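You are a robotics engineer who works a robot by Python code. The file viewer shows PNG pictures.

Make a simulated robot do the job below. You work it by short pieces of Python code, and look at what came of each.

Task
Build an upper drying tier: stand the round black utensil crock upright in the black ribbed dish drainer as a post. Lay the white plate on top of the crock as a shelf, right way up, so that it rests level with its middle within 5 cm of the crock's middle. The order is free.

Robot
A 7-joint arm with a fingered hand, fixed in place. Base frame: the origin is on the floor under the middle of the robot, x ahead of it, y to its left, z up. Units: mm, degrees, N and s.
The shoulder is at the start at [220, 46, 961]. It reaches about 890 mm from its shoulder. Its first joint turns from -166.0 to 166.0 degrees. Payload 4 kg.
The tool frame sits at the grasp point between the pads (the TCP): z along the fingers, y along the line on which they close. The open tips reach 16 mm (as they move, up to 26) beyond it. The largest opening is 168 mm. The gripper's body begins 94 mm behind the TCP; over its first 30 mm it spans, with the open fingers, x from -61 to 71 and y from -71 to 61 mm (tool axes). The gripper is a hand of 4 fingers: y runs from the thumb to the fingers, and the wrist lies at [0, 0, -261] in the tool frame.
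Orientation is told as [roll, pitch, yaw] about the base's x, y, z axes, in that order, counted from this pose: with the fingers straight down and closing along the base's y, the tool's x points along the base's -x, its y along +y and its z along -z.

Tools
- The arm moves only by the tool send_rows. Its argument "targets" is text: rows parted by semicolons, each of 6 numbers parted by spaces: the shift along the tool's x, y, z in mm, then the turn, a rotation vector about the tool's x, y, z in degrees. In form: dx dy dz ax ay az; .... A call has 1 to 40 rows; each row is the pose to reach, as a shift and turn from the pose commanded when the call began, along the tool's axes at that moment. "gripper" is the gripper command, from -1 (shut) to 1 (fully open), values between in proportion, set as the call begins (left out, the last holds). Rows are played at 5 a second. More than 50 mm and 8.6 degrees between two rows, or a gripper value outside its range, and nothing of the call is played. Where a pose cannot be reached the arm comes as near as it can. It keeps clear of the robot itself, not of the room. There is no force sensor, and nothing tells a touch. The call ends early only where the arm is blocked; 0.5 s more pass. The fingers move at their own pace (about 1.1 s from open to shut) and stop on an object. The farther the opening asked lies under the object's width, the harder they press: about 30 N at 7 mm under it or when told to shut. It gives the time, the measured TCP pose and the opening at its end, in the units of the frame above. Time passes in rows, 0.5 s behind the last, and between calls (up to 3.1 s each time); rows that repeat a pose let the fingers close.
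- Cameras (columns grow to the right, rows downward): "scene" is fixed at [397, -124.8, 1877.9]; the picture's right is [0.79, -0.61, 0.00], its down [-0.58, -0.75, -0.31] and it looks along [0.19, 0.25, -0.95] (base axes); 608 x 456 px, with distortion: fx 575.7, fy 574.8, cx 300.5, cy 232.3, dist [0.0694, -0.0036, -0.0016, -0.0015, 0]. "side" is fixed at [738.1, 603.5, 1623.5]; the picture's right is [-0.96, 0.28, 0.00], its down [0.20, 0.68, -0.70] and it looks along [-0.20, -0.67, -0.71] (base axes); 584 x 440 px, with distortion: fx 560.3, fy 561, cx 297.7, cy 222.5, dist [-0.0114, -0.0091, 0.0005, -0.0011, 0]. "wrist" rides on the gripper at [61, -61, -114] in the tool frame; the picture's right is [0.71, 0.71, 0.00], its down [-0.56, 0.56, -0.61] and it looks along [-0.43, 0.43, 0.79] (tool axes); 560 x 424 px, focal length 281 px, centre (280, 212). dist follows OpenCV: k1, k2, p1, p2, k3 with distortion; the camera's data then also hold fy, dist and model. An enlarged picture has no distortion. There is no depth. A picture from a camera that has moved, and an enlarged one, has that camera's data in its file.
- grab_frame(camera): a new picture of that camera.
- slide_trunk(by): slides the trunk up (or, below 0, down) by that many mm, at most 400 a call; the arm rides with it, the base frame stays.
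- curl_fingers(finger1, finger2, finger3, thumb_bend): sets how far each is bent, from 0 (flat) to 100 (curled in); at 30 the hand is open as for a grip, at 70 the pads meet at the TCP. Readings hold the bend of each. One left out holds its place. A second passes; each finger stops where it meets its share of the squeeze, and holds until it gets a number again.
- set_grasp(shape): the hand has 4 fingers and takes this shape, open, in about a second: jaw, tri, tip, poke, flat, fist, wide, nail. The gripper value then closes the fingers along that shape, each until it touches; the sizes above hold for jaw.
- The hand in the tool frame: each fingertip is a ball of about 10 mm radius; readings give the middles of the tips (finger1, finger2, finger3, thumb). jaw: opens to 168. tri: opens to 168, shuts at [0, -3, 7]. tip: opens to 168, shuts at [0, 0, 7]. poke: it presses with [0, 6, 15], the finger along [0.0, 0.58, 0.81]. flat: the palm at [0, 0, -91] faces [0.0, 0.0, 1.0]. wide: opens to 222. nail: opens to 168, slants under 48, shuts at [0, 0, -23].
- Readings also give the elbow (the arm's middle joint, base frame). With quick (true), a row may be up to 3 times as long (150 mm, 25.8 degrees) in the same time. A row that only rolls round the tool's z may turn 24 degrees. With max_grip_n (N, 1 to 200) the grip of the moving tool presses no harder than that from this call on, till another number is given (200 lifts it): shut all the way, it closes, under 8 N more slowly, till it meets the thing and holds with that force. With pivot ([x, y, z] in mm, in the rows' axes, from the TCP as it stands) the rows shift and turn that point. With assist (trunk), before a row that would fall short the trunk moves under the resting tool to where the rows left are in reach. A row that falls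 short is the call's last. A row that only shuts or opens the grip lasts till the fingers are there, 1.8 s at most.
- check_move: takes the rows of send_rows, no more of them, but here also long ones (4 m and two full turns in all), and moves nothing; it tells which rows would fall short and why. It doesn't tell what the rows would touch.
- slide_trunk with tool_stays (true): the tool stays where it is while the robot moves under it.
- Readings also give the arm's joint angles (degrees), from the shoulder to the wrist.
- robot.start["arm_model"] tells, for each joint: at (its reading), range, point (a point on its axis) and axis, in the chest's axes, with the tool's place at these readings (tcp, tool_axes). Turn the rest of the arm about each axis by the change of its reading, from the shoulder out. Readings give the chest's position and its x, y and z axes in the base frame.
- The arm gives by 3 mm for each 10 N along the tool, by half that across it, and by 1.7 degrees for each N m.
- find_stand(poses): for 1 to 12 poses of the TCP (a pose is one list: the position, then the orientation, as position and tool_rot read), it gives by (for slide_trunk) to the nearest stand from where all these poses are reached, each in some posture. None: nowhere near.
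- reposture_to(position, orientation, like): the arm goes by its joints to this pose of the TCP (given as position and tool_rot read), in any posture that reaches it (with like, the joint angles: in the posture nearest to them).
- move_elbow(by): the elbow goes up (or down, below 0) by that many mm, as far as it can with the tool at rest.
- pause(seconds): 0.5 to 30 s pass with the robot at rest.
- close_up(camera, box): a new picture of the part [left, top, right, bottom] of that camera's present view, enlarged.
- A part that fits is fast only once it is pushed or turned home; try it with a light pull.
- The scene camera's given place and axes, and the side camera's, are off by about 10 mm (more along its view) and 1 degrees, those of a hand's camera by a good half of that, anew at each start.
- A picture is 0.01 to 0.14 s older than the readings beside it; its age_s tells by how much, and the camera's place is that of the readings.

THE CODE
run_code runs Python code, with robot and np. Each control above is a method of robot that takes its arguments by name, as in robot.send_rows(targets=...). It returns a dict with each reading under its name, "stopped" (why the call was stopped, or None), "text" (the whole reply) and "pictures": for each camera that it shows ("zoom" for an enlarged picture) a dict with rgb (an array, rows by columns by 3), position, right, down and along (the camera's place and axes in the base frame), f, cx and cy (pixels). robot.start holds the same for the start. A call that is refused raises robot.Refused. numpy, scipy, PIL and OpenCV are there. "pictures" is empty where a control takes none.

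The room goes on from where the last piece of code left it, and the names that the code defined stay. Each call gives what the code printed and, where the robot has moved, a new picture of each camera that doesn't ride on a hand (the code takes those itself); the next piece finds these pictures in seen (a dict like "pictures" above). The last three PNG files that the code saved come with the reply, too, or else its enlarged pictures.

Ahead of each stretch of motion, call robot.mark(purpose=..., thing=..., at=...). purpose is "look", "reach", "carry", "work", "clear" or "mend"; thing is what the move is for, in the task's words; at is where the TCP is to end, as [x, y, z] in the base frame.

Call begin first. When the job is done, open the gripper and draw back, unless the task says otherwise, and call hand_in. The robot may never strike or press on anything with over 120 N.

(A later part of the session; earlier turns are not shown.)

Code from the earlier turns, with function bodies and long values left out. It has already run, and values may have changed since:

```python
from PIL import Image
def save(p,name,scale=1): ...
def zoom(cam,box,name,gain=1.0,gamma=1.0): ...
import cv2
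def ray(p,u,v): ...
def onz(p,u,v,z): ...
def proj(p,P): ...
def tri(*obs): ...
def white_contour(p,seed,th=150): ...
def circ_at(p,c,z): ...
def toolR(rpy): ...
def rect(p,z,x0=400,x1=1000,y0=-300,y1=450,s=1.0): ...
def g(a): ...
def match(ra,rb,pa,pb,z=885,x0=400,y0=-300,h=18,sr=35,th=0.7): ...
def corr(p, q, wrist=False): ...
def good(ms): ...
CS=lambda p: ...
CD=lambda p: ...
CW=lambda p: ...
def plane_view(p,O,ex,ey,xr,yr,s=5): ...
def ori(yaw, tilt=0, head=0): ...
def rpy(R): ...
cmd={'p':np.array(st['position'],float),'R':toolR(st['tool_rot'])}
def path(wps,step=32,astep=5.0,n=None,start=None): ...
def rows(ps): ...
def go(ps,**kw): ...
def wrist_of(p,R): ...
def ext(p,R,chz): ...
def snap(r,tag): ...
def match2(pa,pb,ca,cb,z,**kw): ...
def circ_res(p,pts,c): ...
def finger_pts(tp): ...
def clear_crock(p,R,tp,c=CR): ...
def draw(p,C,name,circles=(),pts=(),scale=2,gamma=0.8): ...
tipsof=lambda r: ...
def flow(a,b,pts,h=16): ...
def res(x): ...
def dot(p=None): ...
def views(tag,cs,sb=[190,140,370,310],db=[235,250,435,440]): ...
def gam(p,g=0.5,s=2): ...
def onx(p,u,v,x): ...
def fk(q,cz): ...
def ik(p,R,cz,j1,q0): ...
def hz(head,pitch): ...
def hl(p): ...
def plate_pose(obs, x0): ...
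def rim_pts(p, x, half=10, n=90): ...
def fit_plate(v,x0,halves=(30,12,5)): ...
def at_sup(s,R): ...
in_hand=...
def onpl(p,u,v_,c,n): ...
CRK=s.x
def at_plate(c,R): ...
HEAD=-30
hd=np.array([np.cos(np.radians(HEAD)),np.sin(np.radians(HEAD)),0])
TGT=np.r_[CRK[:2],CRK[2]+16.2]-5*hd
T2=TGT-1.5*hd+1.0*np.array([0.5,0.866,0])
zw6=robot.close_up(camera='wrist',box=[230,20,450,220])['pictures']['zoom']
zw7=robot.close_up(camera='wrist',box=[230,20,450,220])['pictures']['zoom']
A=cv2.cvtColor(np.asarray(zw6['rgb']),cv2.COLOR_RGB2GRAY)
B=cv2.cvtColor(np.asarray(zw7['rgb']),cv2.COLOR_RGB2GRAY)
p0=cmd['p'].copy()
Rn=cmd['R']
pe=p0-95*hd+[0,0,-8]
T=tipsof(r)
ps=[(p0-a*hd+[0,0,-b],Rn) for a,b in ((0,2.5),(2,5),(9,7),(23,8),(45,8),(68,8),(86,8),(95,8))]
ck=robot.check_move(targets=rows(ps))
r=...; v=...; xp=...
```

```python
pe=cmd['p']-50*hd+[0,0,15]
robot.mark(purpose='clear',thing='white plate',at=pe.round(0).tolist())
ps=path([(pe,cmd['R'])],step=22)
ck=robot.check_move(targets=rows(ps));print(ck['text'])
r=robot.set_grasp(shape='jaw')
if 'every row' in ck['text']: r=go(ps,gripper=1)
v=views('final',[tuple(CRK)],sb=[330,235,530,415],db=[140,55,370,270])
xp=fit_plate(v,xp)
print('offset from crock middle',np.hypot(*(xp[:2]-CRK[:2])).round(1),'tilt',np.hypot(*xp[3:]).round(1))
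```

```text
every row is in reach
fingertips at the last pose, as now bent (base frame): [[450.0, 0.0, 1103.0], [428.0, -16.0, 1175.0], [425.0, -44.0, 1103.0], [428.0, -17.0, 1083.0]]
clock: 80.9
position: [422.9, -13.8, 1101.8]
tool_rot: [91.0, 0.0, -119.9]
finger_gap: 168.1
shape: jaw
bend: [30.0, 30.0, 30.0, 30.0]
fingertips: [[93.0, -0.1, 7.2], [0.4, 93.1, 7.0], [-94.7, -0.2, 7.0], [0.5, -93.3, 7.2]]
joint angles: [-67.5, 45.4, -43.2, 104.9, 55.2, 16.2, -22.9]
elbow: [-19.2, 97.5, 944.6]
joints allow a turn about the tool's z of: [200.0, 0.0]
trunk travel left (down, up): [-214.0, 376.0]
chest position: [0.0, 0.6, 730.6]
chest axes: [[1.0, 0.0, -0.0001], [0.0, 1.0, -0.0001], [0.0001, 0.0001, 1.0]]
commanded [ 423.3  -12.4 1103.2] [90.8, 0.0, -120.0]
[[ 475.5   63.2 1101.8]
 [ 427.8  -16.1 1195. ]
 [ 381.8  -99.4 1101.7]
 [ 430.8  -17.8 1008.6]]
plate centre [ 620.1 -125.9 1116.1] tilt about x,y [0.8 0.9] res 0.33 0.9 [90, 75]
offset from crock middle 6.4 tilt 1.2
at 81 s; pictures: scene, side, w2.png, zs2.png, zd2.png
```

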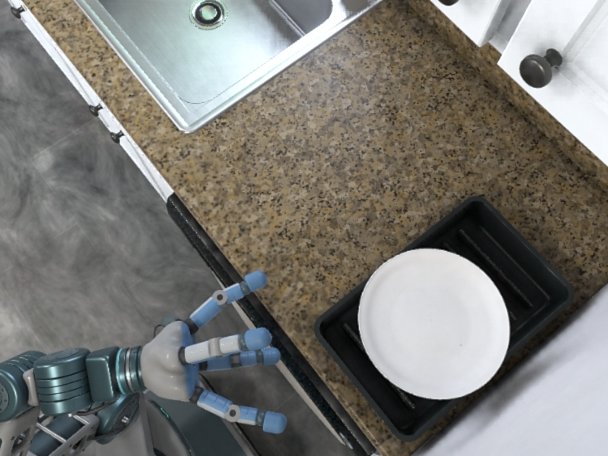

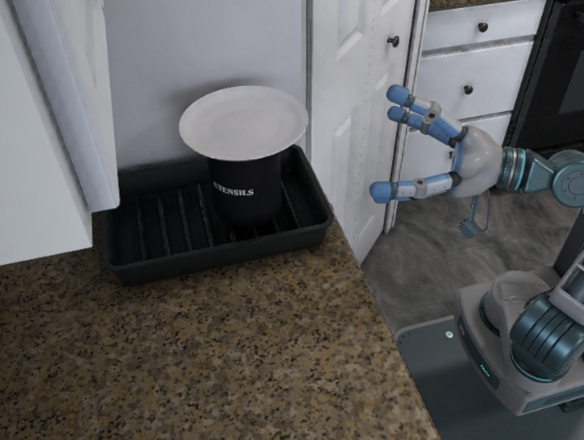

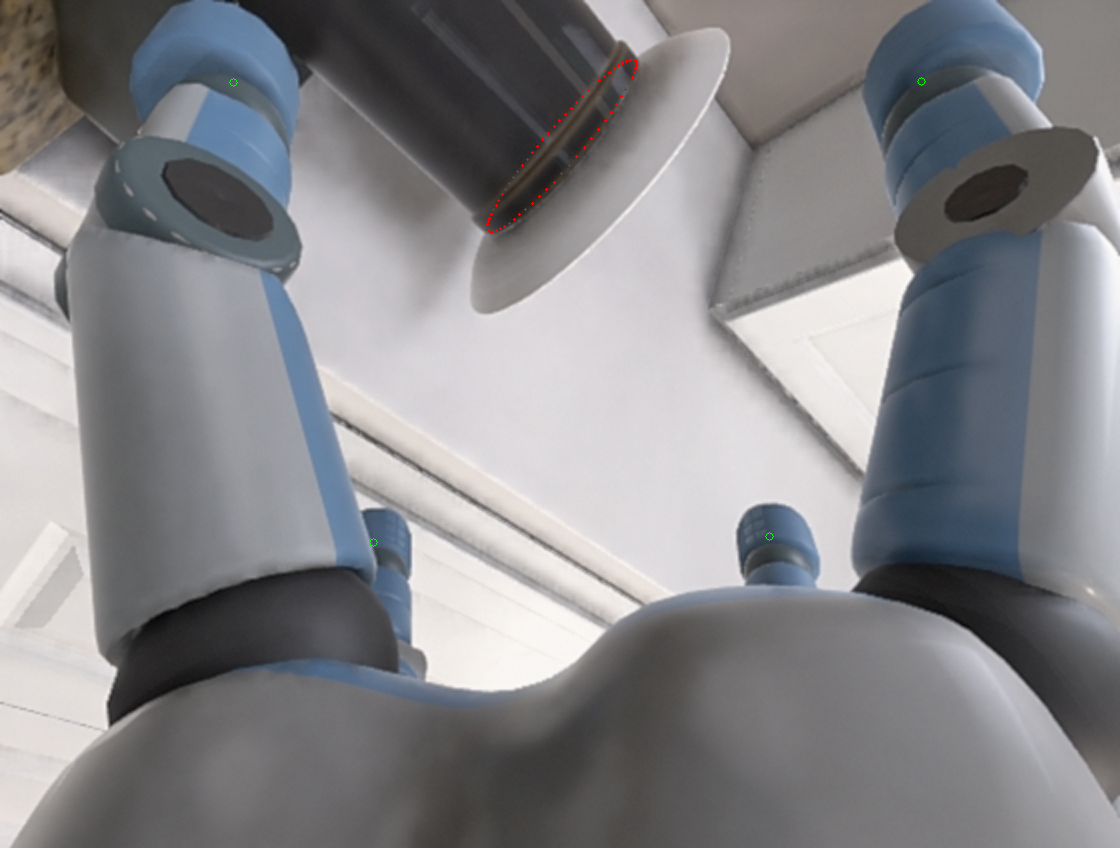

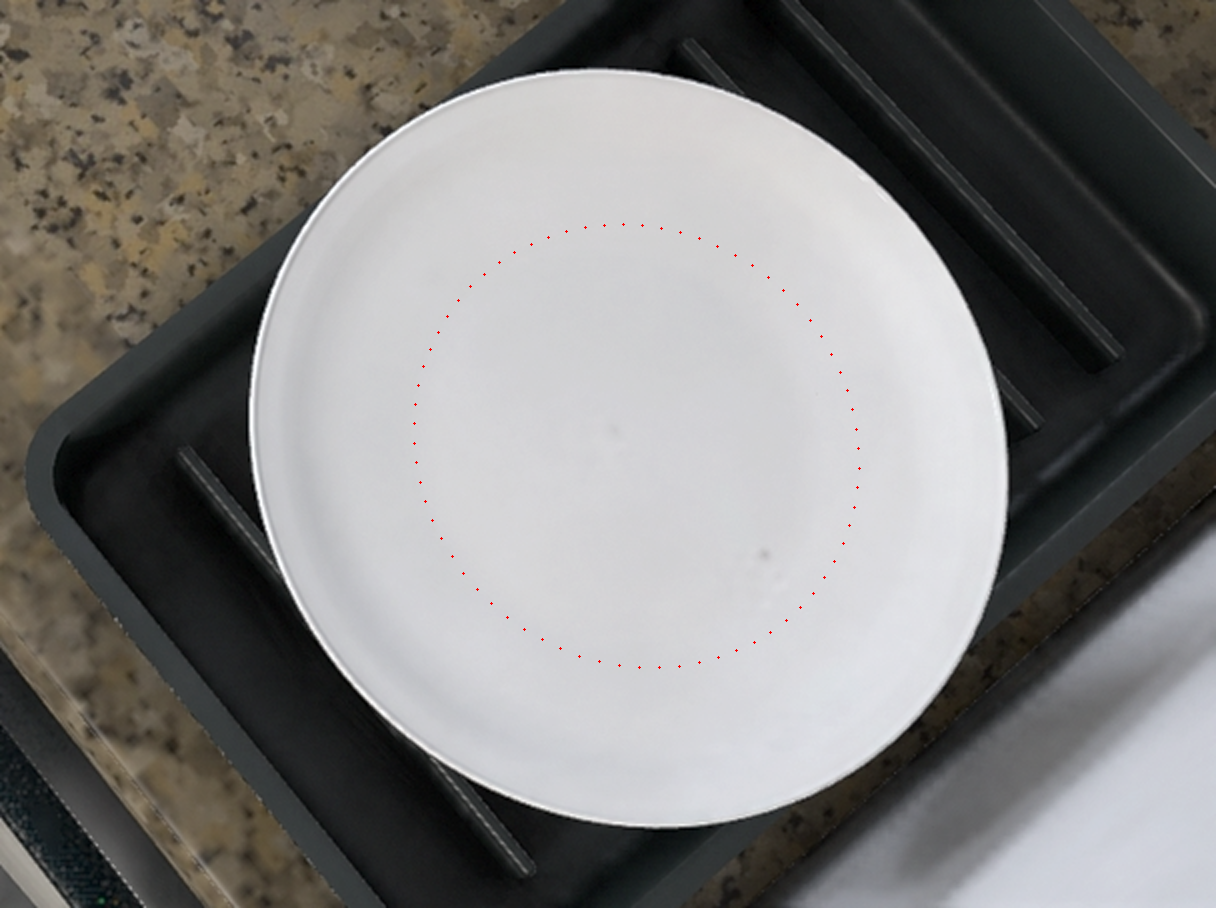

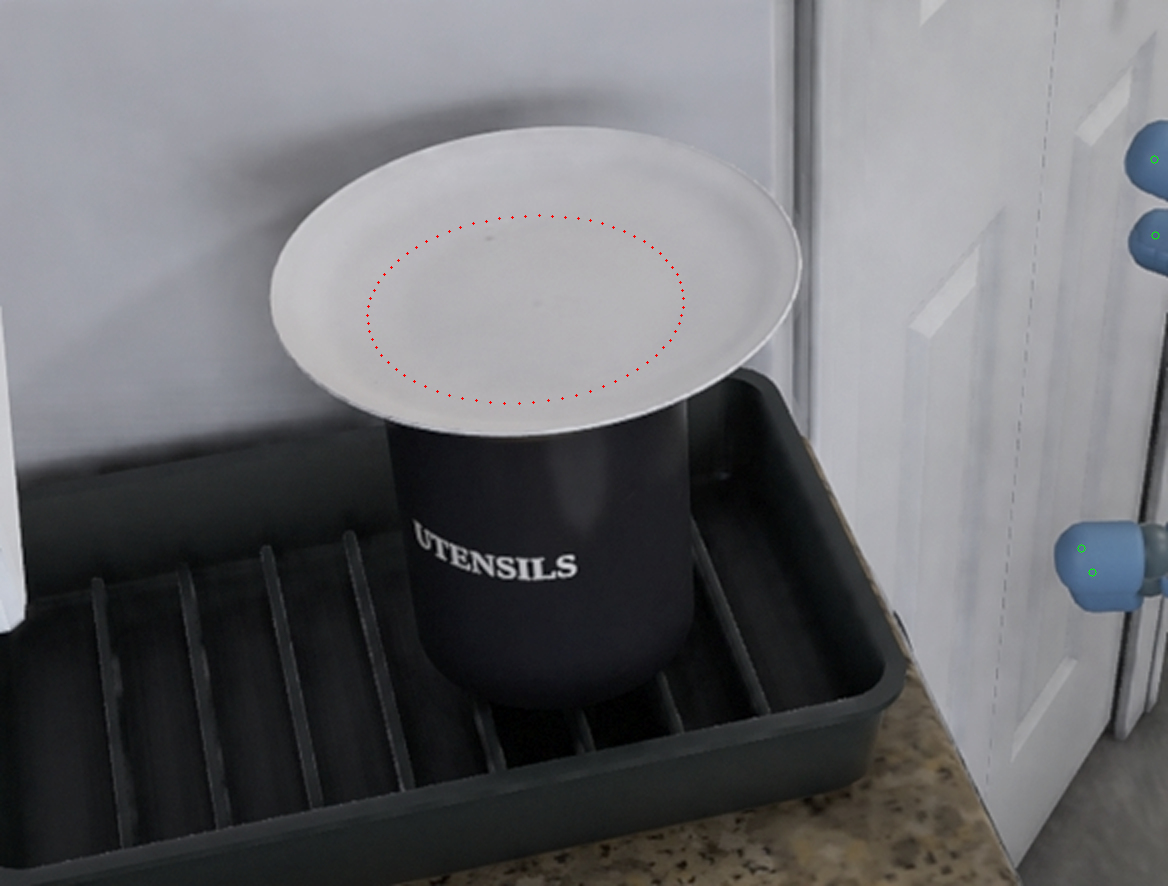

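Request:
hand_in()

```text
Handed in.
```

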